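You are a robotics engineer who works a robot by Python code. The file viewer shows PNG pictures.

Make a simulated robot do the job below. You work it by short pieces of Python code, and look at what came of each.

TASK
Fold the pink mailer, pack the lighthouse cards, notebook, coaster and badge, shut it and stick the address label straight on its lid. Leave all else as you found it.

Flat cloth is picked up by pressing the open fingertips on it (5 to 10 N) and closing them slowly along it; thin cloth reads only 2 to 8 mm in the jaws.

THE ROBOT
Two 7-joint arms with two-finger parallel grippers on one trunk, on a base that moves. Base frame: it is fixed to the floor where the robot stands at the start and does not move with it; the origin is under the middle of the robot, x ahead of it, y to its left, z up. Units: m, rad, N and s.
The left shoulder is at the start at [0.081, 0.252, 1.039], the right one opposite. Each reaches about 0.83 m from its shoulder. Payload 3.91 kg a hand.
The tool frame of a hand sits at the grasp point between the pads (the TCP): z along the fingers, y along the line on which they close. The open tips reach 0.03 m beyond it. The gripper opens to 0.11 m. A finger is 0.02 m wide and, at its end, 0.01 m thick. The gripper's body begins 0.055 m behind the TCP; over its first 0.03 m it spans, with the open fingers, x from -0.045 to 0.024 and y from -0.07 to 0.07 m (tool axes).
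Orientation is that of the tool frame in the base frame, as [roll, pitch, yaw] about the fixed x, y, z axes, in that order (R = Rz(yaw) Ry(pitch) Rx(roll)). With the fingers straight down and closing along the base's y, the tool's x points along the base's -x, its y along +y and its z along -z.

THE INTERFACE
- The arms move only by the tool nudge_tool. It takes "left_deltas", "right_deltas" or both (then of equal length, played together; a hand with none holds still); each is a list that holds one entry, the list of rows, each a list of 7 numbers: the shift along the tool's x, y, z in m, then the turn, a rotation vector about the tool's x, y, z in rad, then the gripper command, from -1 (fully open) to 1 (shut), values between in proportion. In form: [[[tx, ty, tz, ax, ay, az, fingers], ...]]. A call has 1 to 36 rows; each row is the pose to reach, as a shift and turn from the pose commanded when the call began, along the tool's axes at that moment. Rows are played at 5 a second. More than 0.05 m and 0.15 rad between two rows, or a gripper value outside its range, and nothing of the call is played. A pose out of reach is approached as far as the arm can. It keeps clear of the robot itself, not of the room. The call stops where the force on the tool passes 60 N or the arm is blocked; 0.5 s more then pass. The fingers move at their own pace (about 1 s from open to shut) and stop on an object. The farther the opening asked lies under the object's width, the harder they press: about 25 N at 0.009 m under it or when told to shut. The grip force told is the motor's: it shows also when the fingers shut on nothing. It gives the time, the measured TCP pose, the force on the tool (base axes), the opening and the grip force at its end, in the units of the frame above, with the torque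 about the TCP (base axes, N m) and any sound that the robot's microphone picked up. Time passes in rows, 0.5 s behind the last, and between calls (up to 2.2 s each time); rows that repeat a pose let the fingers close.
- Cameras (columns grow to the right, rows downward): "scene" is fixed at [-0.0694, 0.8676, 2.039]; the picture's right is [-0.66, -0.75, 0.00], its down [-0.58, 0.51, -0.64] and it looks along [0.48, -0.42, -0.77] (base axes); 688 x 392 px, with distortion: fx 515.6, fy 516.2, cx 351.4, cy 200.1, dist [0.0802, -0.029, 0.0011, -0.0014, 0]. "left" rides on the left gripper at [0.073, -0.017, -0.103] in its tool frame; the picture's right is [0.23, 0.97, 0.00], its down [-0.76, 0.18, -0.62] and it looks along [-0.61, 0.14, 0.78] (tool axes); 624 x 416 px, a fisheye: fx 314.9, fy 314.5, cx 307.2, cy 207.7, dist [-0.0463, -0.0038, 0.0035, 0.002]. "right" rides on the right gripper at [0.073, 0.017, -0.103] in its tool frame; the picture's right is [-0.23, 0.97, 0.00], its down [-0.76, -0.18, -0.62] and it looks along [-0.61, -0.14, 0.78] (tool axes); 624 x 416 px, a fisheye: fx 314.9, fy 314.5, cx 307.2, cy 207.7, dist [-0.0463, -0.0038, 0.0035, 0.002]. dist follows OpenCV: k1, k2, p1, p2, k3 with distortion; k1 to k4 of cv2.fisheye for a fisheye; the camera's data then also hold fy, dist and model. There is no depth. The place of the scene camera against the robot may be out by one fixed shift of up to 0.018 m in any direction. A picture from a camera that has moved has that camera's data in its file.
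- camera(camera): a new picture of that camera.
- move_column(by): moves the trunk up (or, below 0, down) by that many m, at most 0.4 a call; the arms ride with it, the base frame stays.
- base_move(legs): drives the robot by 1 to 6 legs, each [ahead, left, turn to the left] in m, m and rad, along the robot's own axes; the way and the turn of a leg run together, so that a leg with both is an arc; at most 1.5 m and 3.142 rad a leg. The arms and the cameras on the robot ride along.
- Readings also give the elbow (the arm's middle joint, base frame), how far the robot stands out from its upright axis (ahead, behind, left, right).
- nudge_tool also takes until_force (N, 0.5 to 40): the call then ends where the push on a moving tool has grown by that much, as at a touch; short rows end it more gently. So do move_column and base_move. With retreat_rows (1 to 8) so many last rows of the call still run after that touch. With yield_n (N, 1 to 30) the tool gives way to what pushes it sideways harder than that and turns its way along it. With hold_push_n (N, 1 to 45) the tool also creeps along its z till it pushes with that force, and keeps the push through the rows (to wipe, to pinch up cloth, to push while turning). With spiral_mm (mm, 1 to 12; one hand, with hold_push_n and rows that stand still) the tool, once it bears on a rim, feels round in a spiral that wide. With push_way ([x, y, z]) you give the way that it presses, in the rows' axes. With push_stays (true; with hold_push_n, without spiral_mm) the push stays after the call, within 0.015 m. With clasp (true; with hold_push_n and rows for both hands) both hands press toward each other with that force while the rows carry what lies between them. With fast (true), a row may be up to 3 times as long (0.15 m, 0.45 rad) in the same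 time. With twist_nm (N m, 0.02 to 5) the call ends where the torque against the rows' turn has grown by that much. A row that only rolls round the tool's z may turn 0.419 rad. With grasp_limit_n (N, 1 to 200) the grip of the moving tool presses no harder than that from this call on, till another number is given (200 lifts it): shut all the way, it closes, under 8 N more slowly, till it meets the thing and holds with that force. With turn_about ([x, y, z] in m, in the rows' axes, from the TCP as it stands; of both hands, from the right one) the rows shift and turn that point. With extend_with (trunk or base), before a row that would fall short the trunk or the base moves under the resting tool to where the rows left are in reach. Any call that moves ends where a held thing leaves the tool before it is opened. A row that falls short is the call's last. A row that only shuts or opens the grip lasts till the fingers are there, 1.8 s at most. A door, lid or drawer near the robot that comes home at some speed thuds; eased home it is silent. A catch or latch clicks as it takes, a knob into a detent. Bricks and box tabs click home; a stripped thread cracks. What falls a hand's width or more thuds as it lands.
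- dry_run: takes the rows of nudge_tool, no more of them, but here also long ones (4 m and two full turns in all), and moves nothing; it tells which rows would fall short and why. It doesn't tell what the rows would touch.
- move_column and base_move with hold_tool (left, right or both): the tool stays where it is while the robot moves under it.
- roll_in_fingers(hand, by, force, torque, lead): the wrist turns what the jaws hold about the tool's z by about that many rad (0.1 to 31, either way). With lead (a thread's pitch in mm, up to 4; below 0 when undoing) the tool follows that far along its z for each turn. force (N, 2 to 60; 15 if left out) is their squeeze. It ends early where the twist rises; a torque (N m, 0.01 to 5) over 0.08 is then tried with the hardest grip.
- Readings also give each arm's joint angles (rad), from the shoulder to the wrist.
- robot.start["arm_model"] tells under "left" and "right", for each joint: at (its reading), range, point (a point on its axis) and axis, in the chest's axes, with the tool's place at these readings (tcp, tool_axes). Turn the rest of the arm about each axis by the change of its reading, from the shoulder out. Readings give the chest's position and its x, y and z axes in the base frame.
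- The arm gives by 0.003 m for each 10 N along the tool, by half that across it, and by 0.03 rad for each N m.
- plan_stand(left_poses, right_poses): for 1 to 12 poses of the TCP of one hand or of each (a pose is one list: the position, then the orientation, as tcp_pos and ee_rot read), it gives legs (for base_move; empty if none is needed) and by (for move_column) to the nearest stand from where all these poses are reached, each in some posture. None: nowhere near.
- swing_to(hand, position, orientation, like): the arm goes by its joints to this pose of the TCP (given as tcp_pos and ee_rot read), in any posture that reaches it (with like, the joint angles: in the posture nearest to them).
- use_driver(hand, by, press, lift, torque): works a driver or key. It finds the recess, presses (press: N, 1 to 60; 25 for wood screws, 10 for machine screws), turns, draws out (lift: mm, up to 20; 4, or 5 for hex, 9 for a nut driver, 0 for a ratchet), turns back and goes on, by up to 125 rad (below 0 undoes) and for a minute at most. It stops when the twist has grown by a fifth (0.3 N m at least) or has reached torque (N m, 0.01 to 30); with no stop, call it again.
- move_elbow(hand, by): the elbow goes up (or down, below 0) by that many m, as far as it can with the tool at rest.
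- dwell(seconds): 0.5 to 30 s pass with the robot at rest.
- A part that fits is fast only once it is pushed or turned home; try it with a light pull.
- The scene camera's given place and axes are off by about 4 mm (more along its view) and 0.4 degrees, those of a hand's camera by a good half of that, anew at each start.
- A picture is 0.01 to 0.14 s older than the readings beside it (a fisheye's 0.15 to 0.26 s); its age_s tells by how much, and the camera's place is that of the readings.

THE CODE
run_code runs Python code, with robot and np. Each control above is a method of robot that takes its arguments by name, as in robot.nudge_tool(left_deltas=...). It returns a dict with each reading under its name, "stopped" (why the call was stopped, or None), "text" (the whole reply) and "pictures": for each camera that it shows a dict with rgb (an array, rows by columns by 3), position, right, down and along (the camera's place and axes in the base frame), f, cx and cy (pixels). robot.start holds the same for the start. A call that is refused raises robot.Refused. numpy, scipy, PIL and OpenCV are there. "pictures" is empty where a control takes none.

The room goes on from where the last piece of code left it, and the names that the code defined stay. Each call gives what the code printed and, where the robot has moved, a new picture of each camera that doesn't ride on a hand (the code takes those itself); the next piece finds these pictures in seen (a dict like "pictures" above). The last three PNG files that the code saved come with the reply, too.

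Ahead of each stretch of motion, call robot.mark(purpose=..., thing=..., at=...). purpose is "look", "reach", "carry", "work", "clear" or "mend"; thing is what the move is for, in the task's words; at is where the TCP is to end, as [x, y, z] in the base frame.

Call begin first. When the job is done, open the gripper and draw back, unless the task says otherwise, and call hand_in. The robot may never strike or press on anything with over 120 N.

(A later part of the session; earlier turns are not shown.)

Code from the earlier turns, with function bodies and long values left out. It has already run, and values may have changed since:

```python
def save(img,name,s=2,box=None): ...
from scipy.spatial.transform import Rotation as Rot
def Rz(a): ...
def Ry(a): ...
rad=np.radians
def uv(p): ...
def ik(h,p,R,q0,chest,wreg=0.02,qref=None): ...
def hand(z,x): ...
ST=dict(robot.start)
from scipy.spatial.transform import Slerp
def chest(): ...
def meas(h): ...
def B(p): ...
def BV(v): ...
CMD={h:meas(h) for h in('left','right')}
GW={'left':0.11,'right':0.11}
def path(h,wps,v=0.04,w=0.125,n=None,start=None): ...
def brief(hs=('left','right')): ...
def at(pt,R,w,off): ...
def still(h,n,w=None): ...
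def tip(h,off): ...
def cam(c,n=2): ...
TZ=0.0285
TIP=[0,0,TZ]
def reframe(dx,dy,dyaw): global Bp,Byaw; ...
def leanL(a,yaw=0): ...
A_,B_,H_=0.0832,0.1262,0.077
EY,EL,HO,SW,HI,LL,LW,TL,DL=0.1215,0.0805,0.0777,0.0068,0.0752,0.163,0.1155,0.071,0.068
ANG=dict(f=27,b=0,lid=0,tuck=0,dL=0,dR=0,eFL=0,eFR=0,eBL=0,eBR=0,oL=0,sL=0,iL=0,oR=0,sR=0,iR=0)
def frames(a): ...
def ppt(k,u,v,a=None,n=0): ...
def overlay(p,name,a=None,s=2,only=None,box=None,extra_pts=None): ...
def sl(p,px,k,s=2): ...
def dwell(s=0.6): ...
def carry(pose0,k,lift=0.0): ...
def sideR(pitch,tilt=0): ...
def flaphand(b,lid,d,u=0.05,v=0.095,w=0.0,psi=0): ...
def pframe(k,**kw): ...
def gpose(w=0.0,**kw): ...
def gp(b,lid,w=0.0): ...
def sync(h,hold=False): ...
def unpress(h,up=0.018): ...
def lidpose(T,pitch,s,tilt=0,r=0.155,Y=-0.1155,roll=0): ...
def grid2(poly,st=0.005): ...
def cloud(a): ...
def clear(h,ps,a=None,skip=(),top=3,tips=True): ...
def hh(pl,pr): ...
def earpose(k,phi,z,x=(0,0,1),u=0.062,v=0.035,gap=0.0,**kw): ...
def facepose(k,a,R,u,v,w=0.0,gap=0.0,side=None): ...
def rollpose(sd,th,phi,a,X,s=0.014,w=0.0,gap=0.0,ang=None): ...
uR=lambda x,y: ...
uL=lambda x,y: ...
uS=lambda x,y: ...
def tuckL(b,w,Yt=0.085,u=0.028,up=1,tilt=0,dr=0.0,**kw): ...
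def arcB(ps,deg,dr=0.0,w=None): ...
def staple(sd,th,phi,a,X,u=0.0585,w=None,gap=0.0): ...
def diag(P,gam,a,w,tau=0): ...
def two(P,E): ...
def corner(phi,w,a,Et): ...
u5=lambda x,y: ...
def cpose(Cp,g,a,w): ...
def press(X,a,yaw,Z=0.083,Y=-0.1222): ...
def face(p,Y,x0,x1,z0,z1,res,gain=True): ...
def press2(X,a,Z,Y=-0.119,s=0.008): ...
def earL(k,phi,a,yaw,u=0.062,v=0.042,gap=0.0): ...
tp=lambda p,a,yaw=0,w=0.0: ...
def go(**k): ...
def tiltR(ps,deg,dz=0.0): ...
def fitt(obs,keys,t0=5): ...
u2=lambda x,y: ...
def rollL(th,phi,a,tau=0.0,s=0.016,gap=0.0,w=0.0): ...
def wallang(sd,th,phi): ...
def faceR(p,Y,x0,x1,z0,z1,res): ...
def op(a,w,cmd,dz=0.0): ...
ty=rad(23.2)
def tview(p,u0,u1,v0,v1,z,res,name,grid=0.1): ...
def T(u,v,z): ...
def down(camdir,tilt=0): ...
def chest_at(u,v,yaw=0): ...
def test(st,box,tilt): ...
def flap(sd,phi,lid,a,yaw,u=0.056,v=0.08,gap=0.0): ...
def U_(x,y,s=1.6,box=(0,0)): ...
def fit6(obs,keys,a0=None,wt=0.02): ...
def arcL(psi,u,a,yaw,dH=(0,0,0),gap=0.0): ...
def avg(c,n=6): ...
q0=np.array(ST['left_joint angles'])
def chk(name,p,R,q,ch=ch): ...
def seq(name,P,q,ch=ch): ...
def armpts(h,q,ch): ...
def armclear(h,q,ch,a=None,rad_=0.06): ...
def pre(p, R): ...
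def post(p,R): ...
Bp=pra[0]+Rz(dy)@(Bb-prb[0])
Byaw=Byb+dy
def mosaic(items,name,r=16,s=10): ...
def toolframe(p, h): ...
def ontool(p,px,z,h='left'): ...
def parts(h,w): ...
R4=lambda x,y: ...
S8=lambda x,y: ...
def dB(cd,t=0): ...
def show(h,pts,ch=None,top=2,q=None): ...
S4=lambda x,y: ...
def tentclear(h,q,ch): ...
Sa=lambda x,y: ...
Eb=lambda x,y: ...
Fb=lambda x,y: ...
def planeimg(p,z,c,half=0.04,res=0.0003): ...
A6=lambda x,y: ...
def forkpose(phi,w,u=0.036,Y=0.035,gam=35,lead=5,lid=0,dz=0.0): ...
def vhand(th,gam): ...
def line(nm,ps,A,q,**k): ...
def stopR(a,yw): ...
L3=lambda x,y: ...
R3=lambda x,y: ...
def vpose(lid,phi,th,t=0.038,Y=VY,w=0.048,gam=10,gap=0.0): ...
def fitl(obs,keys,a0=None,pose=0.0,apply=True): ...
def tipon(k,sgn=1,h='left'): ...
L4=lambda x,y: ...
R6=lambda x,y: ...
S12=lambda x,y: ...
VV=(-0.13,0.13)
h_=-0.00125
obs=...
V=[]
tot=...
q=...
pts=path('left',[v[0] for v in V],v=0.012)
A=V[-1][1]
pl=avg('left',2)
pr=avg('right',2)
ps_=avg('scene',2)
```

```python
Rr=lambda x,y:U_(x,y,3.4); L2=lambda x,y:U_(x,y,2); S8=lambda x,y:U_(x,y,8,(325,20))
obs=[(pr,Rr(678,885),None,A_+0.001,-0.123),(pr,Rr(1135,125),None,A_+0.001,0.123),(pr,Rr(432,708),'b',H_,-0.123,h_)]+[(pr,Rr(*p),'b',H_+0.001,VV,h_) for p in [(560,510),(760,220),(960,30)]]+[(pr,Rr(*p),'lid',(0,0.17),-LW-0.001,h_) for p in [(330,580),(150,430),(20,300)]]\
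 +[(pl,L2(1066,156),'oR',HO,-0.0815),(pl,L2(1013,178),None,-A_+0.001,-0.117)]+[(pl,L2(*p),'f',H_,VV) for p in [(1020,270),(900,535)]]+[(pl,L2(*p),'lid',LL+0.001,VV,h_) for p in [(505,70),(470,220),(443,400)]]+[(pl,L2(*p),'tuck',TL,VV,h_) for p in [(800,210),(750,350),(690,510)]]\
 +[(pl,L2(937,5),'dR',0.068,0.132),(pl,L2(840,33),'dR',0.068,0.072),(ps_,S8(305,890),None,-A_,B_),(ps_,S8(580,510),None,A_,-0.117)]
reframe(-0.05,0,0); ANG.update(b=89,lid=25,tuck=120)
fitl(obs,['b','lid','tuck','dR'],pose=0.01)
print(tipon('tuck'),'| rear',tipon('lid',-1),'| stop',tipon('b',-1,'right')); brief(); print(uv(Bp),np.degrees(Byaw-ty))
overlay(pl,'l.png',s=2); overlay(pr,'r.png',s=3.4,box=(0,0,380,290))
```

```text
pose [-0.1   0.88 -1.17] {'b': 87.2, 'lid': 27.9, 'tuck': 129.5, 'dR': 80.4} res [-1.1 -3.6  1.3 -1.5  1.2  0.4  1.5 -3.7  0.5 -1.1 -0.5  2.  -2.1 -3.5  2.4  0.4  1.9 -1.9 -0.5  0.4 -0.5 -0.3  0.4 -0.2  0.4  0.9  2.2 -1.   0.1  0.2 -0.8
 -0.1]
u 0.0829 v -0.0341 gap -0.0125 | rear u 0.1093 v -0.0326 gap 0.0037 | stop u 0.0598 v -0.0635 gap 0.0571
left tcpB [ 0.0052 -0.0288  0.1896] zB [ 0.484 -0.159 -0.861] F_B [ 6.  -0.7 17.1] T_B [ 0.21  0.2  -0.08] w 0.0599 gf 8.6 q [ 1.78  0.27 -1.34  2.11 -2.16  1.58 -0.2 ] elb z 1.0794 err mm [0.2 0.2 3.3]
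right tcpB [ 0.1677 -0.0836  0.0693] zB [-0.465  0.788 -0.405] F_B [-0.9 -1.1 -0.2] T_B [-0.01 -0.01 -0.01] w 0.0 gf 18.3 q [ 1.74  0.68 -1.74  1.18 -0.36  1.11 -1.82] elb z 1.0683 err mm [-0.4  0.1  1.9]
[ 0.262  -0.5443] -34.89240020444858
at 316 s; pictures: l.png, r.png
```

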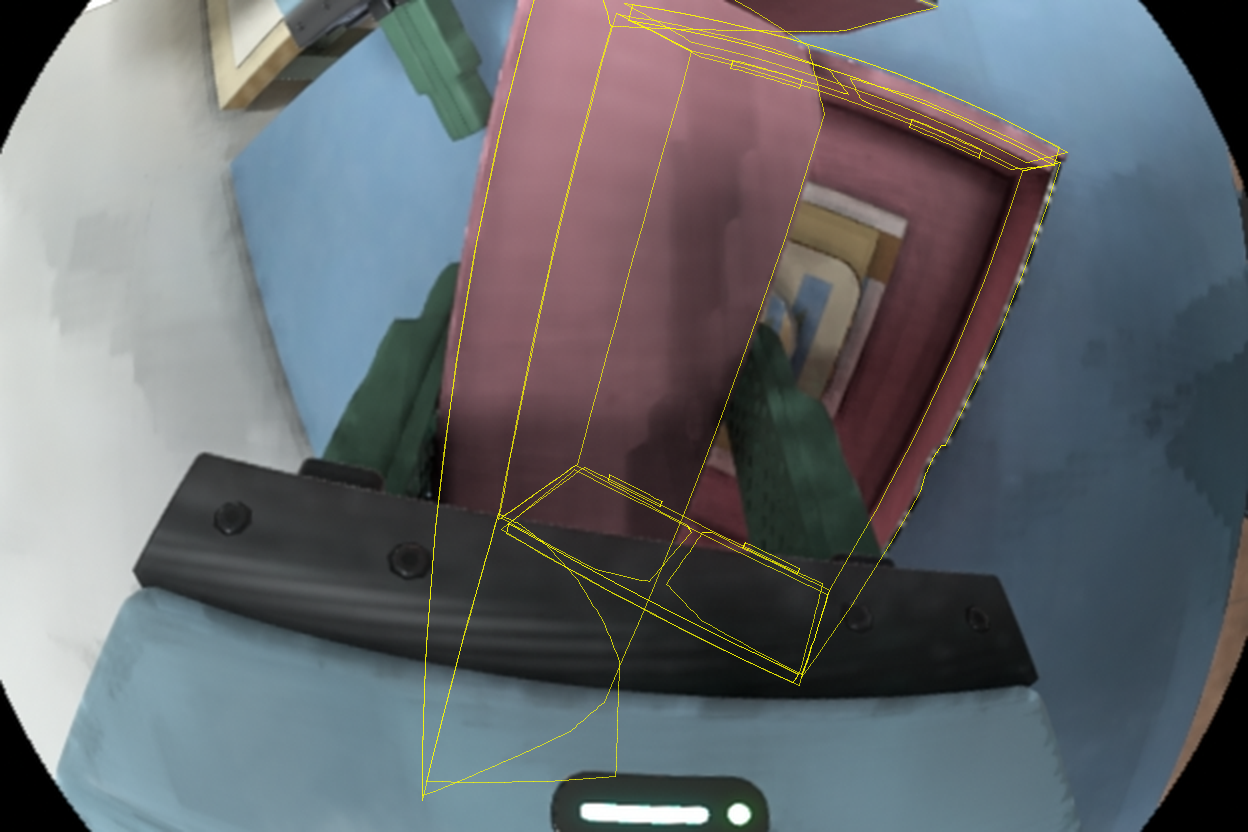

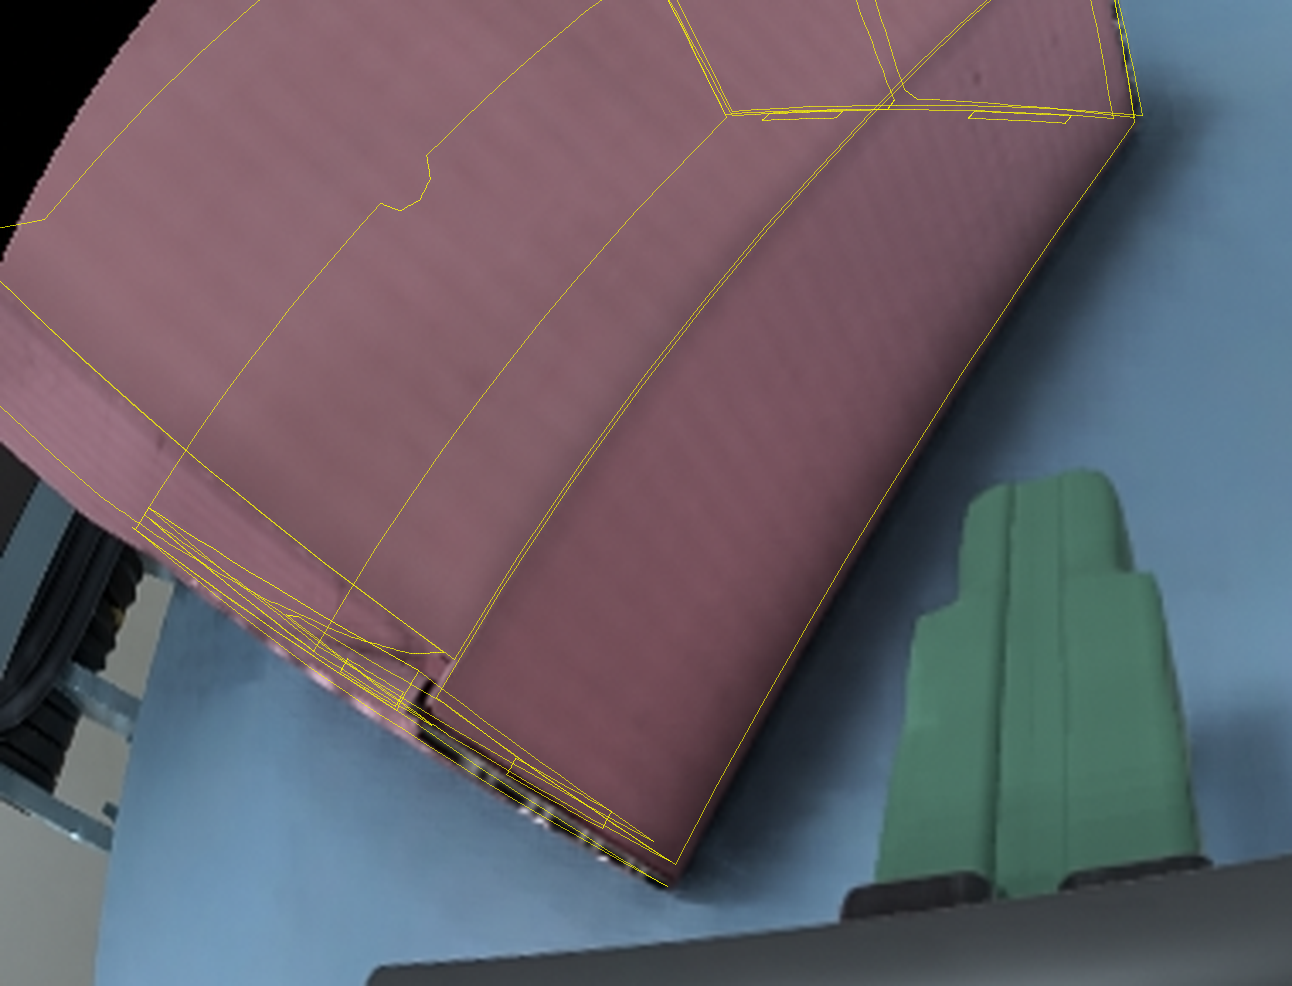

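```python
def vR(lid,al=50,tilt=40,v=0.10,w=0.045,gapL=0.0,gapF=0.0,phi=100,Y1=None,**kw):
    A=dict(ANG,lid=lid,dR=phi,**kw); F=frames(A); o,e,s,n=F['lid']; al,tl=rad(al),rad(tilt)
    c=np.cos(al)*s-np.sin(al)*n; d0=-np.cos(al)*n-np.sin(al)*s; R=hand(-(np.cos(tl)*d0+np.sin(tl)*e),e); sg=np.sign(R[:,1]@c)
    sup=lambda m:0.0095*abs(m@R[:,0])+0.0045*abs(m@R[:,1])+0.00125
    P1=o+v*e-n*(sup(n)+gapL); o2,e2,s2,n2=F['dR']
    if Y1 is None: Y1=(-(sup(n2)+gapF)-(P1-(w+0.009)*c-o2)@n2)/(s@n2)
    return at(P1+Y1*s,R,w,[0,sg*(w/2+0.0045),TZ]),A,Y1,sg
def lineR(nm,ps,A,q,**k):
    q,e,el=ik('right',ps[0],ps[1],q,chest()); print(nm,B(ps[0]).round(3),clear('right',ps,A,top=4,**k),armclear('right',q,chest(),A),q.round(2),'ERR %.3f'%e if e>1e-3 else ''); return q
ANG0=dict(ANG); ANG.update(tuck=65,b=86)
print('shoulders',B(armpts('left',q0,chest())[1]).round(3),B(armpts('right',q0,chest())[1]).round(3))
q=np.array(ST['right_joint angles'])
for lid,tl,ph in ((12,45,80),(16,45,100),(30,38,100),(42,30,100),(52,22,98)):
    ps,A,Y1,sg=vR(lid,tilt=tl,phi=ph); q=lineR('%d Y1 %.3f'%(lid,Y1),ps,A,q,tips=False); print('     z',BV(ps[1][:,2]).round(2),'x',BV(ps[1][:,0]).round(2),sg,clear('right',ps,A,skip=('lid','dR'),top=2))
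for lid,al,tl in ((58,30,15),(64,12,8),(75,8,0),(94,8,-5)):
    ps,A,Y1,sg=vR(lid,al=al,tilt=tl,phi=90,Y1=-0.086,tuck=100); q=lineR('%d'%lid,ps,A,q,skip=('lid',))
q=np.array([1.45,1.0,-0.9,2.1,-1.5,1.0,-2.0])
for lid,ph in ((14,80),(16,100),(30,100),(42,100),(52,98)):
    ps,A=flap('L',ph,lid,50,5,u=0.045,v=0.105); q=line(str(lid),ps,A,q,skip=('dL',))
```

```text
shoulders [-0.433  0.126  0.347] [-0.261 -0.347  0.347]
12 Y1 -0.096 [ 0.073 -0.129  0.198] fin+/lid 9 fin-/dR 12 fin+/dR 14 fin-/lid 29 forearm/lid 112 [ 2.33  0.93 -1.99  1.92 -0.8   0.97 -1.3 ] 
     z [-0.35  0.54 -0.76] x [-0.55  0.54  0.64] 1.0 fin+/tuck 32 body/tuck 36
16 Y1 -0.084 [ 0.065 -0.117  0.197] fin+/lid 9 fin-/dR 9 fin-/lid 21 fin+/dR 21 forearm/lid 104 [ 2.36  0.91 -2.01  1.97 -0.88  0.89 -1.24] 
     z [-0.3   0.54 -0.79] x [-0.59  0.54  0.6 ] 1.0 body/tuck 28 fin+/tuck 30
30 Y1 -0.084 [ 0.039 -0.118  0.185] fin+/lid 10 fin-/dR 11 fin-/lid 21 fin+/dR 22 forearm/lid 109 [ 2.4   0.98 -2.07  2.16 -1.1   0.7  -1.18] 
     z [-0.19  0.6  -0.78] x [-0.7   0.47  0.53] 1.0 body/tuck 34 fin+/tuck 35
42 Y1 -0.083 [ 0.021 -0.119  0.171] fin-/dR 11 fin+/lid 11 fin-/lid 21 fin+/dR 22 forearm/lid 115 [ 2.38  1.02 -2.12  2.27 -1.29  0.56 -1.18] 
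     z [-0.13  0.66 -0.74] x [-0.79  0.38  0.48] 1.0 fin+/tuck 41 body/tuck 41
52 Y1 -0.083 [ 0.009 -0.121  0.155] fin+/lid 12 fin-/dR 12 fin+/dR 21 fin-/lid 22 forearm/lid 123 [ 2.33  1.05 -2.15  2.32 -1.41  0.46 -1.26] 
     z [-0.12  0.71 -0.69] x [-0.85  0.29  0.44] 1.0 tip-/sR 34 tip-/oR 34
58 [ 0.011 -0.123  0.155] tip-/dR 11 fin-/dR 21 tip+/dR 23 fin+/dR 24 forearm/lid 141 [ 2.35  0.91 -2.08  2.17 -1.11  0.79 -1.6 ] 
64 [ 0.011 -0.118  0.153] tip-/dR 18 tip+/dR 24 fin-/dR 24 fin+/dR 28 forearm/dR 154 [ 2.37  0.72 -2.07  2.02 -1.01  1.05 -1.7 ] 
75 [ 0.003 -0.117  0.136] tip-/dR 19 tip+/dR 24 tip-/oR 25 tip-/sR 25 forearm/dR 156 [ 2.37  0.66 -2.1   2.04 -1.08  1.04 -1.65] 
94 [-0.009 -0.117  0.106] tip-/oR 8 tip-/sR 8 tip-/eFR 14 tip-/iR 15 forearm/oR 155 [ 2.44  0.57 -2.24  2.21 -1.45  0.87 -1.33] 
14 [0.026 0.154 0.193] tip-/lid 33 fin-/lid 36 tip+/lid 37 forearm/tuck 140 [ 1.54  0.71 -0.97  1.65 -1.17  1.38 -2.59] 
16 [0.02  0.137 0.19 ] fin-/lid 31 tip-/lid 33 body/tuck 35 forearm/tuck 124 [ 1.53  0.71 -0.98  1.7  -1.19  1.35 -2.54] 
30 [-0.     0.137  0.171] fin-/lid 26 tip-/lid 30 tip+/lid 35 forearm/lid 122 [ 1.47  0.76 -0.99  1.78 -1.2   1.31 -2.55] 
42 [-0.014  0.137  0.152] fin-/lid 22 tip-/lid 28 tip+/lid 34 forearm/lid 120 [ 1.42  0.8  -0.99  1.82 -1.22  1.28 -2.57] 
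52 [-0.022  0.138  0.134] fin-/lid 21 tip-/lid 27 tip+/sL 28 forearm/lid 121 [ 1.38  0.82 -1.    1.83 -1.23  1.25 -2.6 ]
at 316 s; pictures: none, as the robot has not moved
```

```python
p,R=meas('left'); Rb0=Rz(-Byaw)@R; print('tips',tip('left',[0,0.0345,TZ]),tip('left',[0,-0.0345,TZ]))
def tc(c,R,w): return at(c,R,w,TIP)
wL=[tc((0.016,-0.033,0.172),vhand(117,10),0.085),tc((0.020,-0.030,0.205),vhand(110,10),0.108),tc((0.030,-0.022,0.25),vhand(102,12),0.11),tc((0.034,-0.005,0.292),vhand(98,15),0.11),
    tc((0.03,0.08,0.305),Rz(rad(45))@leanL(0)@Rz(rad(90))@Ry(0),0.05),None,None]
Rend=leanL(50,5); Rint=Slerp([0,1],Rot.from_matrix([vhand(98,15),Rend]))
wL[4]=tc((0.03,0.075,0.305),Rint(0.35).as_matrix(),0.05); wL[5]=tc((0.025,0.16,0.26),Rint(0.75).as_matrix(),0.0); wL[6]=flap('L',80,14,50,5,u=0.045,v=0.105,gap=0.018)[0]
ptsL=path('left',wL,v=0.028,w=0.14); q=np.array(ST['left_joint angles'])
for i,p_ in enumerate(ptsL): q=line('%d w%.3f'%(i,p_[2]),p_,dict(ANG,lid=14),q)
pre_=vR(10,tilt=45,phi=80,gapL=0.010,gapF=0.012)[0]; Ri=Slerp([0,1],Rot.from_matrix([Rz(-Byaw)@CMD['right'][1],Rz(-Byaw)@pre_[1]])); print(B(pre_[0]+pre_[1]@TIP))
wR=[tc((0.152,-0.10,0.10),Ri(0.25).as_matrix(),0.0),tc((0.125,-0.152,0.155),Ri(0.65).as_matrix(),0.03),tc((0.092,-0.152,0.18),Ri(0.95).as_matrix(),0.045),pre_]
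ptsR=path('right',wR,n=len(ptsL)); q=np.array(ST['right_joint angles'])
for i,p_ in enumerate(ptsR): q=lineR(str(i),p_,dict(ANG,lid=12),q); print('          ',hh(ptsL[i],p_))
```

```text
tips [-0.0112 -0.0341  0.1483] [ 0.0491 -0.0326  0.1819]
0 w0.095 [ 0.005 -0.027  0.213] fin-/tuck -8 fin-/lid -5 tip-/lid -3 forearm/tuck 70 [ 1.83  0.26 -1.27  2.05 -2.    1.61 -0.26] 
1 w0.108 [ 0.012 -0.024  0.239] tip-/lid 8 tip-/tuck 8 fin-/tuck 9 forearm/tuck 81 [ 1.88  0.23 -1.22  1.96 -1.85  1.66 -0.31] 
2 w0.109 [ 0.021 -0.019  0.264] tip-/lid 22 tip-/tuck 22 fin+/tuck 24 forearm/tuck 94 [ 1.92  0.22 -1.16  1.86 -1.74  1.7  -0.37] 
3 w0.110 [ 0.027 -0.012  0.291] tip+/tuck 14 fin+/tuck 20 tip-/lid 40 forearm/tuck 111 [ 1.95  0.2  -1.11  1.77 -1.64  1.74 -0.41] 
4 w0.110 [ 0.03  -0.001  0.317] tip+/tuck 23 fin+/tuck 41 tip-/tuck 62 forearm/tuck 129 [ 1.98  0.21 -1.06  1.7  -1.57  1.78 -0.45] 
5 w0.099 [0.03  0.015 0.323] tip+/tuck 26 fin+/tuck 44 tip-/tuck 67 forearm/tuck 138 [ 1.97  0.26 -1.03  1.72 -1.55  1.76 -0.57] 
6 w0.083 [0.029 0.036 0.326] tip+/tuck 26 fin+/tuck 44 tip-/tuck 70 forearm/tuck 148 [ 1.94  0.33 -0.99  1.76 -1.54  1.73 -0.73] 
7 w0.068 [0.026 0.06  0.329] tip+/tuck 28 fin+/tuck 43 tip-/tuck 70 forearm/tuck 160 [ 1.9   0.4  -0.94  1.79 -1.52  1.71 -0.89] 
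8 w0.053 [0.024 0.083 0.33 ] tip+/tuck 32 fin+/tuck 44 tip-/tuck 69 forearm/tuck 171 [ 1.86  0.47 -0.89  1.81 -1.49  1.69 -1.07] 
9 w0.041 [0.023 0.106 0.327] tip+/tuck 33 fin+/tuck 48 tip-/tuck 65 forearm/tuck 180 [ 1.81  0.53 -0.84  1.81 -1.46  1.66 -1.26] 
10 w0.030 [0.021 0.133 0.319] tip+/tuck 34 fin+/tuck 53 tip-/tuck 55 forearm/tuck 189 [ 1.75  0.59 -0.8   1.8  -1.42  1.64 -1.46] 
11 w0.019 [0.019 0.157 0.307] tip+/tuck 42 tip-/tuck 46 tip-/lid 58 forearm/tuck 196 [ 1.68  0.64 -0.75  1.78 -1.38  1.63 -1.68] 
12 w0.008 [0.019 0.174 0.292] tip-/tuck 45 tip+/tuck 48 tip-/lid 57 forearm/tuck 199 [ 1.62  0.67 -0.72  1.75 -1.35  1.62 -1.88] 
13 w0.000 [0.021 0.179 0.276] tip-/tuck 43 tip+/tuck 47 tip-/lid 51 forearm/tuck 194 [ 1.57  0.67 -0.7   1.71 -1.32  1.61 -2.06] 
14 w0.000 [0.023 0.179 0.254] tip-/dL 40 tip-/tuck 41 tip+/dL 41 forearm/tuck 184 [ 1.51  0.66 -0.69  1.69 -1.31  1.6  -2.22] 
15 w0.000 [0.026 0.177 0.226] tip-/dL 25 tip+/dL 30 fin-/dL 41 forearm/tuck 171 [ 1.45  0.64 -0.69  1.65 -1.31  1.59 -2.4 ] 
16 w0.000 [0.029 0.171 0.194] tip-/dL 19 tip+/dL 24 fin-/dL 29 forearm/tuck 157 [ 1.4   0.62 -0.7   1.6  -1.32  1.58 -2.57] 
[ 0.0765 -0.1237  0.1781]
0 [ 0.169 -0.092  0.078] tip-/lid 56 tip-/b 56 tip-/table 57 tip+/table 57 forearm/dR 154 [ 1.77  0.7  -1.75  1.21 -0.38  1.11 -1.81] 
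           hands tip-/cam 148
1 [ 0.168 -0.1    0.088] tip-/lid 56 tip-/b 56 fin-/lid 60 fin-/b 60 forearm/lid 160 [ 1.81  0.73 -1.77  1.24 -0.4   1.11 -1.78] 
           hands tip-/cam 142
2 [ 0.167 -0.108  0.098] tip-/lid 56 tip-/b 57 fin-/lid 60 fin-/dR 61 forearm/dR 164 [ 1.84  0.76 -1.78  1.28 -0.42  1.11 -1.76] 
           hands tip-/cam 143
3 [ 0.166 -0.116  0.108] tip-/lid 56 tip-/b 58 tip-/dR 59 fin-/lid 60 forearm/lid 168 [ 1.87  0.79 -1.79  1.32 -0.44  1.12 -1.74] 
           hands tip-/cam 149
4 [ 0.164 -0.124  0.118] tip-/lid 55 tip-/dR 56 tip-/b 59 fin-/lid 59 forearm/lid 172 [ 1.9   0.82 -1.8   1.36 -0.46  1.12 -1.72] 
           hands tip-/cam 162
5 [ 0.162 -0.133  0.127] tip-/lid 52 tip-/dR 52 tip-/b 58 fin-/lid 58 forearm/dR 175 [ 1.94  0.85 -1.81  1.4  -0.49  1.12 -1.7 ] 
           hands tip-/cam 175
6 [ 0.159 -0.143  0.137] tip-/lid 49 tip-/dR 49 fin-/dR 59 fin-/lid 59 forearm/lid 178 [ 1.97  0.88 -1.82  1.44 -0.52  1.13 -1.68] 
           hands tip-/cam 195
7 [ 0.155 -0.152  0.147] tip-/lid 48 tip-/dR 48 fin-/dR 62 fin-/lid 62 forearm/lid 181 [ 2.01  0.91 -1.83  1.49 -0.54  1.13 -1.65] 
           hands tip-/cam 219
8 [ 0.15  -0.161  0.156] tip-/dR 49 tip-/lid 49 tip+/lid 63 tip+/dR 63 forearm/lid 182 [ 2.05  0.94 -1.84  1.53 -0.57  1.14 -1.63] 
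           hands tip-/cam 242
9 [ 0.144 -0.167  0.165] tip-/lid 51 tip-/dR 51 tip+/dR 62 tip+/lid 62 forearm/lid 181 [ 2.08  0.97 -1.85  1.58 -0.6   1.14 -1.6 ] 
           hands tip-/cam 264
10 [ 0.137 -0.17   0.174] tip-/dR 51 tip-/lid 51 tip+/dR 59 tip+/lid 59 forearm/lid 179 [ 2.12  0.98 -1.86  1.62 -0.63  1.14 -1.57] 
           hands tip-/cam 287
11 [ 0.128 -0.171  0.183] tip-/lid 48 tip-/dR 48 tip+/dR 53 tip+/lid 53 forearm/lid 173 [ 2.16  1.   -1.87  1.68 -0.67  1.14 -1.52] 
           hands tip-/tip+ 304
12 [ 0.116 -0.171  0.193] tip+/lid 45 tip+/dR 45 tip-/dR 46 tip-/lid 46 forearm/lid 167 [ 2.2   1.01 -1.88  1.74 -0.71  1.13 -1.47] 
           hands tip-/tip+ 309
13 [ 0.106 -0.169  0.2  ] tip+/lid 37 tip+/dR 37 tip-/dR 44 tip-/lid 45 forearm/lid 161 [ 2.24  1.02 -1.89  1.79 -0.75  1.13 -1.42] 
           hands tip-/tip+ 304
14 [ 0.1   -0.165  0.201] tip+/dR 30 tip+/lid 30 tip-/dR 40 tip-/lid 42 forearm/lid 153 [ 2.25  1.01 -1.89  1.82 -0.77  1.11 -1.39] 
           hands tip-/tip+ 292
15 [ 0.093 -0.154  0.201] tip+/dR 20 tip+/lid 20 tip-/dR 28 fin+/lid 32 forearm/lid 141 [ 2.26  0.99 -1.9   1.84 -0.78  1.09 -1.36] 
           hands tip-/tip+ 273
16 [ 0.087 -0.139  0.199] tip-/dR 13 tip+/lid 14 tip+/dR 18 fin+/lid 23 forearm/lid 127 [ 2.26  0.96 -1.9   1.85 -0.8   1.06 -1.33] 
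           hands tip-/tip+ 249
at 316 s; pictures: none, as the robot has not moved
```

```python
first=[(CMD['left'][0],CMD['left'][1],0.088)]
wL[0]=tc((0.016,-0.033,0.174),vhand(117,10),0.098)
ptsL=first+path('left',wL,v=0.028,w=0.14,start=first[0]); ptsR=still('right',1)+path('right',wR,n=len(ptsL)-1)
robot.mark(purpose='mend',thing='dust flaps of the pink mailer, which landed on the side walls',at=list(map(float,ptsL[-1][0])))
r=go(left=ptsL+[ptsL[-1]],right=ptsR); ANG['lid']=14
pl=cam('left'); pr=cam('right'); ps_=cam('scene'); overlay(pl,'l.png',s=1.6); overlay(pr,'r.png',s=1.6); overlay(ps_,'s.png',s=6,box=(325,0,465,140))
```

```text
>> left joints allow a turn about the tool's z of: [0.349, -6.283]
  >> right joints allow a turn about the tool's z of: [4.712, -1.745]
  >> stops so far: 1, the hardest at 67 N
t 321.9 stopped None
left tcpB [0.0278 0.1701 0.1885] zB [ 0.061 -0.762 -0.644] F_B [-0.1  0.3 -0.1] T_B [ 0.01 -0.01  0.02] w 0.0001 gf 19.8 q [ 1.41  0.64 -0.76  1.61 -1.28  1.54 -2.57] elb z 1.0067 err mm [-1.6 -1.3 -5.1]
right tcpB [ 0.0868 -0.1391  0.2008] zB [-0.375  0.542 -0.753] F_B [-0.4  0.7  0.6] T_B [ 0.03  0.02 -0.01] w 0.0475 gf 0.1 q [ 2.25  0.96 -1.88  1.86 -0.81  1.06 -1.31] elb z 1.1879 err mm [-0.5  0.1  1.3]
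at 322 s; pictures: scene, l.png, r.png, s.png
```

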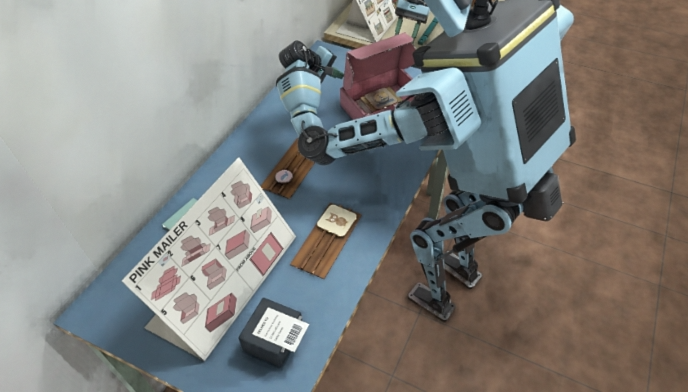

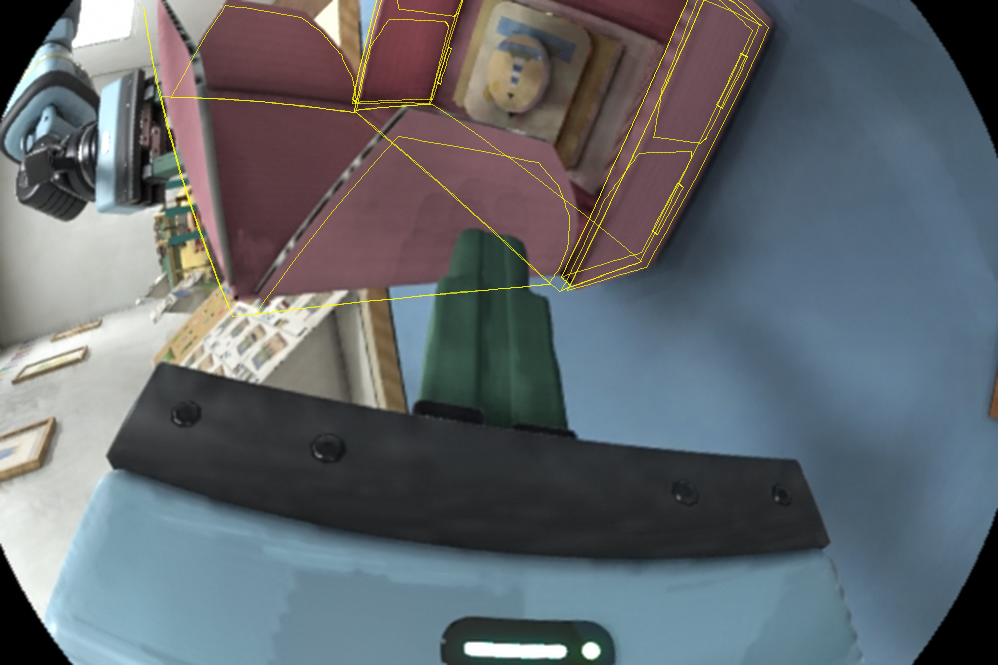

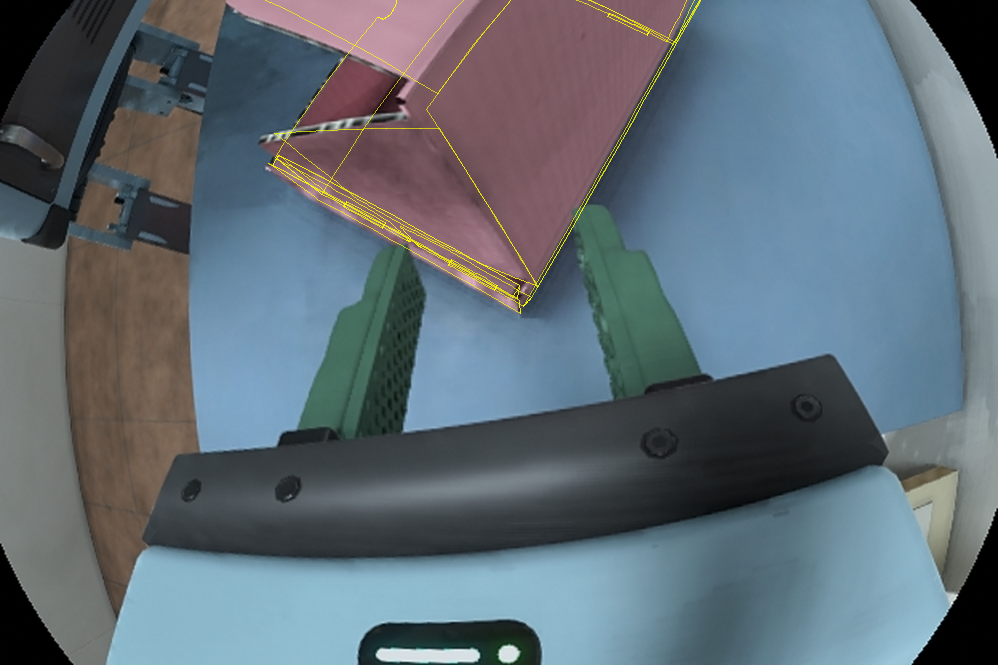

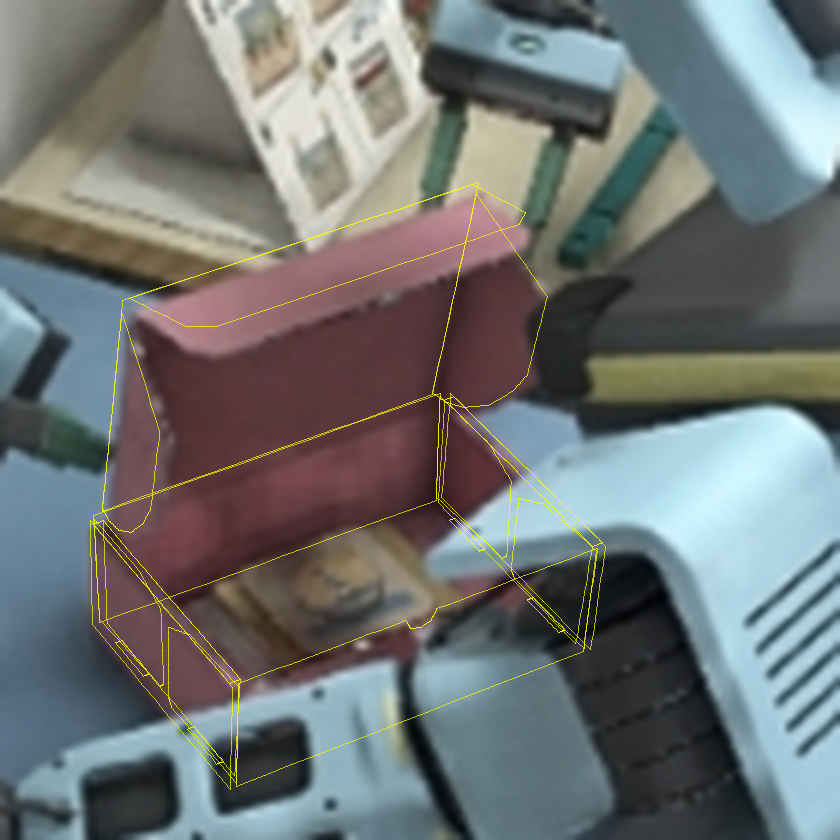

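```python
sync('left'); sync('right')
obs=[(pl,U_(235,299),'lid',LL,LW),(pl,U_(406,108),'dL',0.068,0.132),(pl,U_(548,141),'dL',0.068,0.072),(pl,U_(650,266),None,0.0815,B_+0.001),(pl,U_(771,24),None,-0.0815,B_+0.001),(pl,U_(435,102),None,A_-0.001,-0.117),(pl,U_(357,108),'lid',0,-LW),(pl,U_(230,265),'tuck',TL,(0,0.13)),(pl,U_(205,120),'tuck',TL,VV),
(pr,U_(412,117),'lid',LL,-LW),(pr,U_(261,138),'dR',0.068,0.132),(pr,U_(521,315),'oR',HO,0.0815),(pr,U_(267,167),'oR',HO,-0.0815),(pr,U_(640,110),'b',H_+0.001,VV,h_),(pr,U_(570,235),'b',H_+0.001,VV,h_),
(ps_,U_(300,327,6,(325,0)),'tuck',TL,VV),(ps_,U_(480,262,6,(325,0)),'tuck',TL,VV),(ps_,U_(130,310,6,(325,0)),'lid',LL,LW)]
fitl(obs,['b','lid','tuck','dR','dL'],pose=0.01)
overlay(pl,'l.png',s=1.6); overlay(pr,'r.png',s=1.6)
save(pl['rgb'],'a.png',8,(300,90,420,200))
```

```text
pose [ 0.4  -2.78  1.07] {'b': 88.6, 'lid': 12.2, 'tuck': 65.6, 'dR': 80.3, 'dL': 80.0} res [ -2.5  -2.6  -1.4   1.6  -3.2   2.8  -0.6  -2.9  -4.9   1.2  -1.    3.2  -0.7   2.2   6.1 -10.3  -2.1  -3.9   3.4   1.7  -1.8  -7.3   2.4   3.4   2.6   1.5
  -2.6  -2.4   0.4  -0.5]
at 322 s; pictures: l.png, r.png, a.png
```

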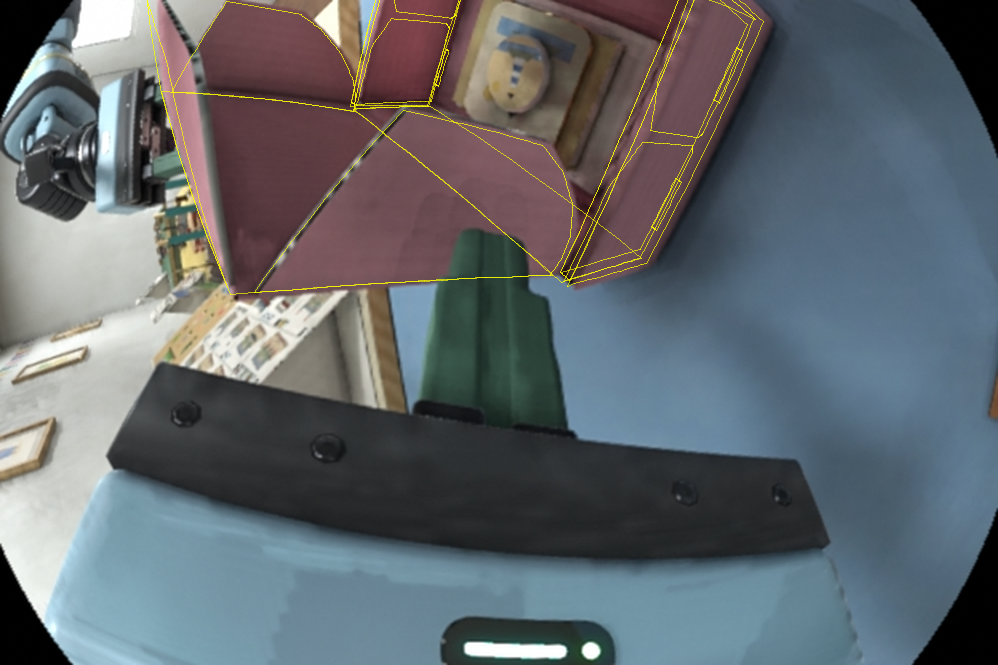

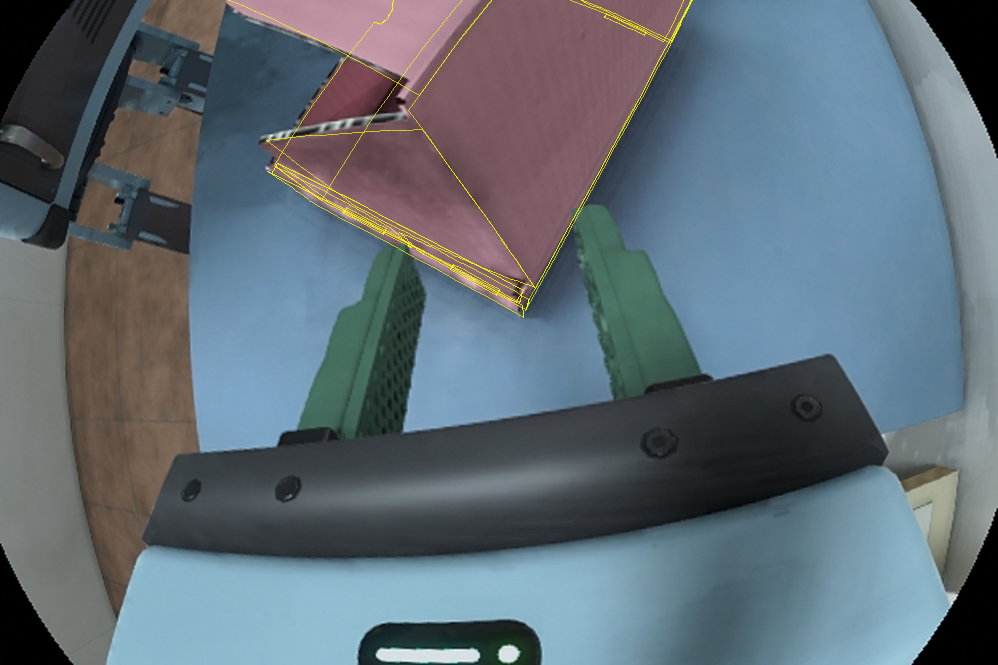

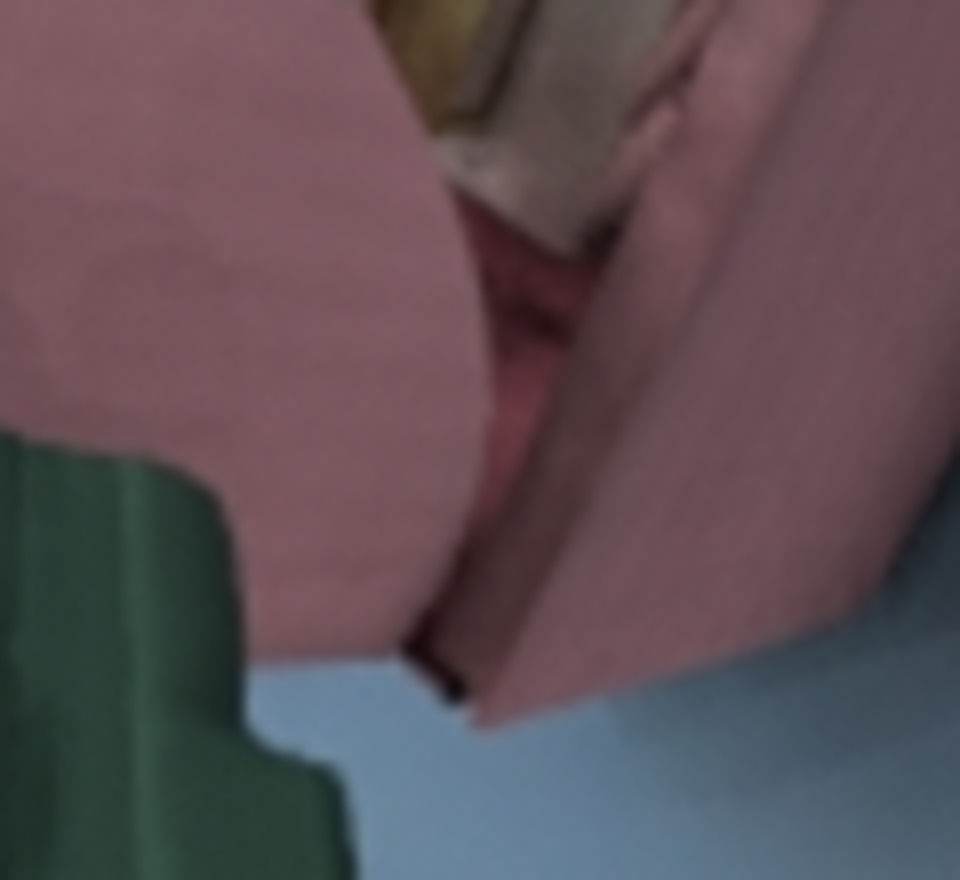

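```python
ANG['b']=89
KK=[(11,45,88),(12,45,102),(18,43,102),(27,39,102),(37,33,102)]
wR=[vR(l,tilt=t,phi=ph,w=0.0475,gapL=(0.003 if i==0 else 0))[0] for i,(l,t,ph) in enumerate(KK)]
wL=[flap('L',ph,l,50,5,u=0.045,v=0.105)[0] for l,t,ph in KK]
def both(wL,wR,ns):
    L=[];R_=[];sl_=(*CMD['left'],GW['left']);sr=(*CMD['right'],GW['right'])
    for a,b,n in zip(wL,wR,ns):
        L+=path('left',[a],n=n,start=sl_); R_+=path('right',[b],n=n,start=sr); sl_,sr=a,b
    assert len(L)==len(R_); return L,R_
GW['right']=0.0475
L_,R_=both(wL,wR,(2,2,1,2,2))
robot.mark(purpose='work',thing='lid and dust flaps of the pink mailer',at=list(map(float,R_[-1][0])))
r=go(left=L_+[L_[-1]],right=R_); ANG.update(lid=37,dL=102,dR=102)
pl=cam('left'); pr=cam('right'); ps_=cam('scene'); overlay(pl,'l.png',s=1.6); overlay(pr,'r.png',s=1.6); save(pl['rgb'],'a.png',4,(250,40,490,230))
```

```text
>> left joints allow a turn about the tool's z of: [0.524, -6.283]
  >> right joints allow a turn about the tool's z of: [4.538, -1.92]
  >> stops so far: 1, the hardest at 67 N
t 324.1 stopped None
left tcpB [-0.0145  0.1369  0.1562] zB [ 0.062 -0.765 -0.641] F_B [0.1 0.9 0.9] T_B [0.01 0.03 0.  ] w 0.0001 gf 19.4 q [ 1.27  0.71 -0.76  1.85 -1.34  1.41 -2.49] elb z 0.9817 err mm [1.6 1.1 0.8]
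right tcpB [ 0.0181 -0.1167  0.1765] zB [-0.118  0.645 -0.755] F_B [ 2.2 -0.6  1.6] T_B [ 0.12 -0.02 -0.04] w 0.0482 gf 0.9 q [ 2.33  1.03 -2.03  2.27 -1.33  0.64 -1.12] elb z 1.1939 err mm [ 0.1 -0.4  3. ]
at 324 s; pictures: scene, l.png, r.png, a.png
```

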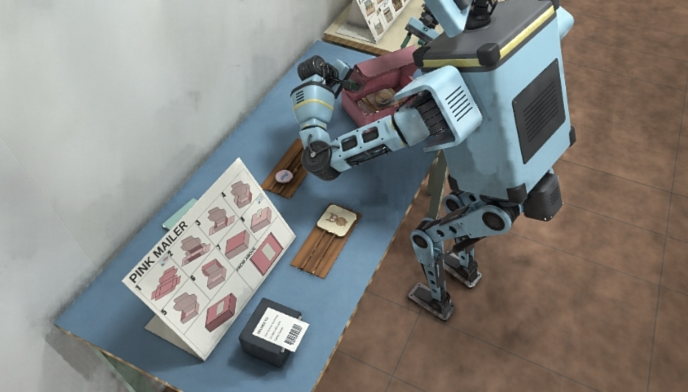

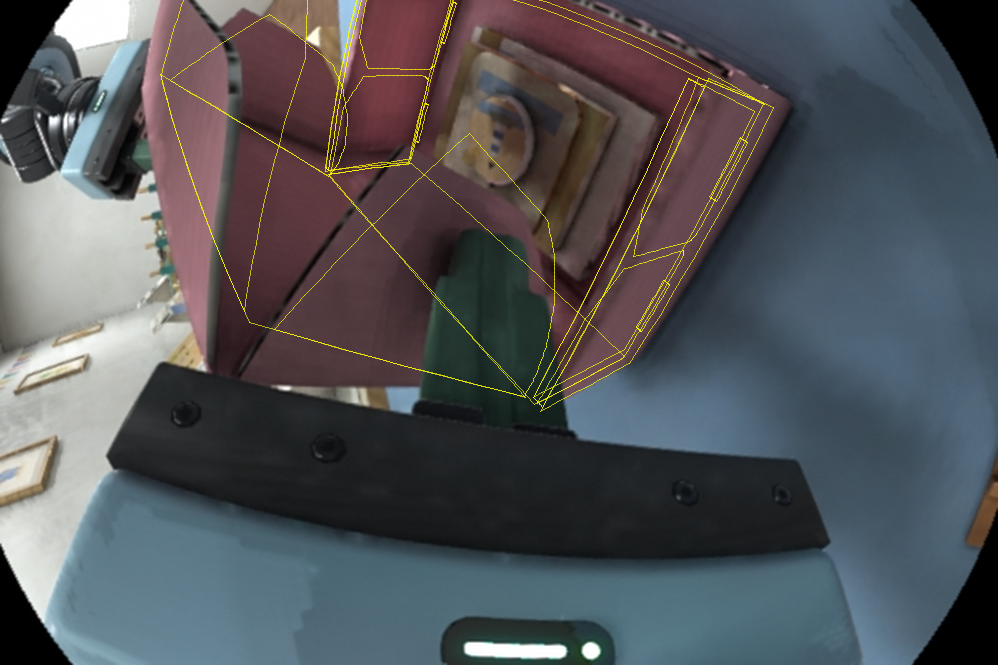

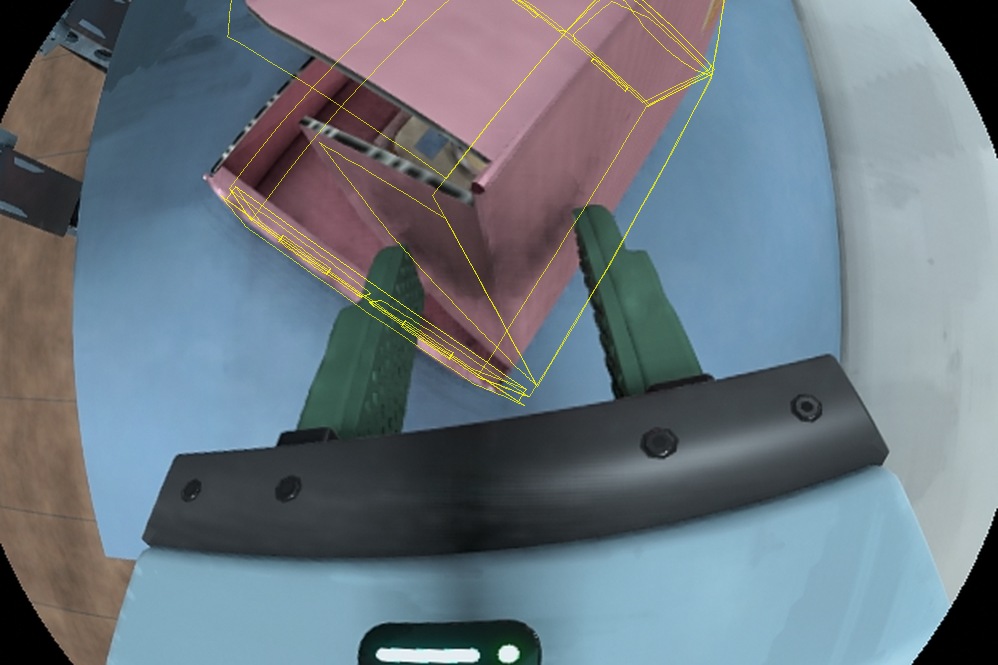

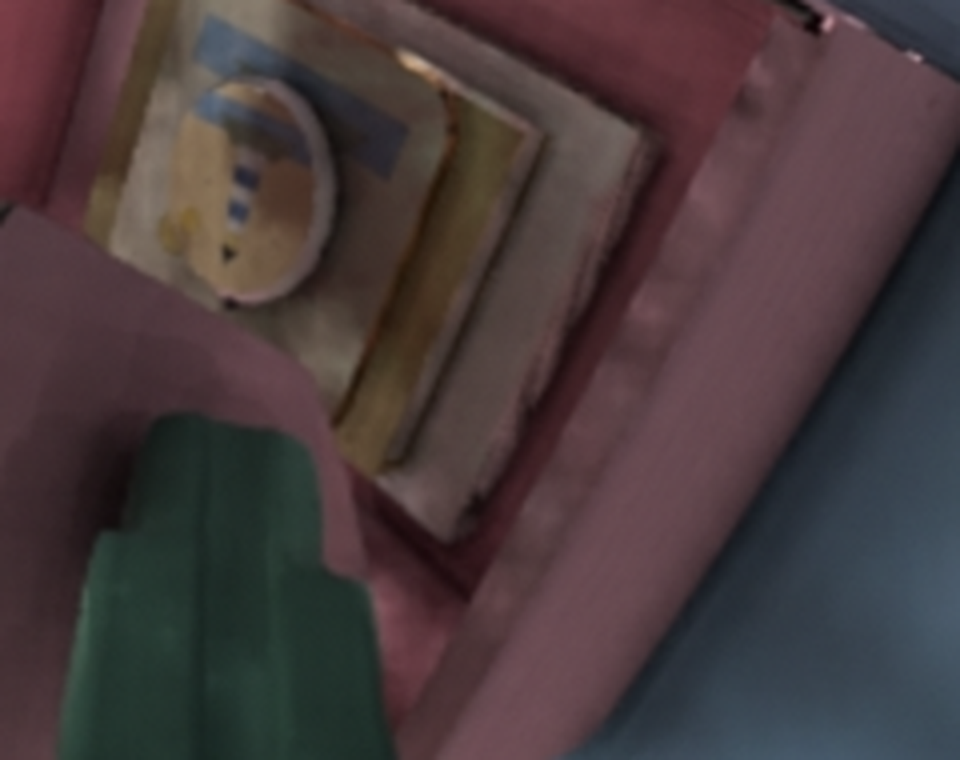

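```python
dwell(1.0); pl=avg('left',2); pr=avg('right',2); ps_=cam('scene')
obs=[(pl,U_(403,147),'dL',0.068,0.132),(pl,U_(528,214),'dL',0.068,0.072),(pl,U_(640,355),None,0.0815,B_+0.001),(pl,U_(790,100),None,-0.0815,B_+0.001),(pl,U_(730,70),'oL',HO,-0.0815),(pl,U_(418,160),None,A_-0.001,-0.117),(pl,U_(330,172),'lid',0,-LW),(pl,U_(236,120),'tuck',TL,VV),(pl,U_(214,330),'tuck',TL,VV),(pl,U_(245,9),'dR',0.068,0.072),(pl,U_(330,386),'lid',(0,0.17),LW+0.001,h_),
(pr,U_(478,187),'lid',LL,-LW),(pr,U_(303,123),'dR',0.068,0.132),(pr,U_(208,178),'oR',HO,-0.0815),(pr,U_(650,160),'b',H_+0.001,VV,h_),(pr,U_(540,325),'b',H_+0.001,VV,h_),(pr,U_(560,85),'lid',LL,VV,h_)]
reframe(-0.012,0,0); ANG.update(lid=24); fitl(obs,['b','lid','tuck','dR','dL'],pose=0.01)
overlay(pl,'l.png',s=1.6); overlay(pr,'r.png',s=1.6); print('R finger1',tipon('lid',1,'right'),'| finger2',tipon('dR',-1,'right'),'| L',tipon('dL',0)); brief(); print(uv(Bp))
```

```text
>> left_mean force: [-0.25, 0.7, 0.54]
  >> right_mean force: [1.0, -1.93, 1.52]
  >> stops so far: 1, the hardest at 67 N
left F_B [-0.37  0.64  0.54] T_B [ 0.015 -0.028  0.04 ]
right F_B [ 1.34 -1.71  1.52] T_B [ 0.041 -0.002 -0.03 ]
pose [ 0.77  2.25 -1.63] {'b': 92.2, 'lid': 24.0, 'tuck': 62.5, 'dR': 94.8, 'dL': 102.2} res [  2.5  -2.5  -0.1  -3.1  -1.3  -1.6  -1.5   2.8  -2.6   0.8  -0.5  -6.7   1.8 -10.3 -33.   17.5  41.4  19.8   0.7   1.9  -0.2 -11.3  -1.5  -1.9  -2.8   4.2
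   2.3  -6.1]
R finger1 u 0.0947 v -0.0811 gap -0.0006 | finger2 u 0.0329 v 0.0870 gap -0.0019 | L u 0.0494 v 0.0901 gap 0.0025
left tcpB [-0.0067  0.1344  0.156 ] zB [ 0.084 -0.763 -0.641] F_B [0.1 1.4 0.3] T_B [ 0.02 -0.03  0.04] w 0.0001 gf 19.7 q [ 1.27  0.71 -0.76  1.85 -1.34  1.41 -2.49] elb z 0.9817 err mm [1.9 1.  0.6]
right tcpB [ 0.0329 -0.118   0.1766] zB [-0.136  0.638 -0.758] F_B [ 1.5 -1.6  1.7] T_B [ 0.04 -0.   -0.03] w 0.0479 gf 0.4 q [ 2.33  1.03 -2.03  2.27 -1.32  0.64 -1.12] elb z 1.1969 err mm [ 0.3 -0.4  3.1]
[ 0.2527 -0.5387]
at 325 s; pictures: scene, l.png, r.png
```

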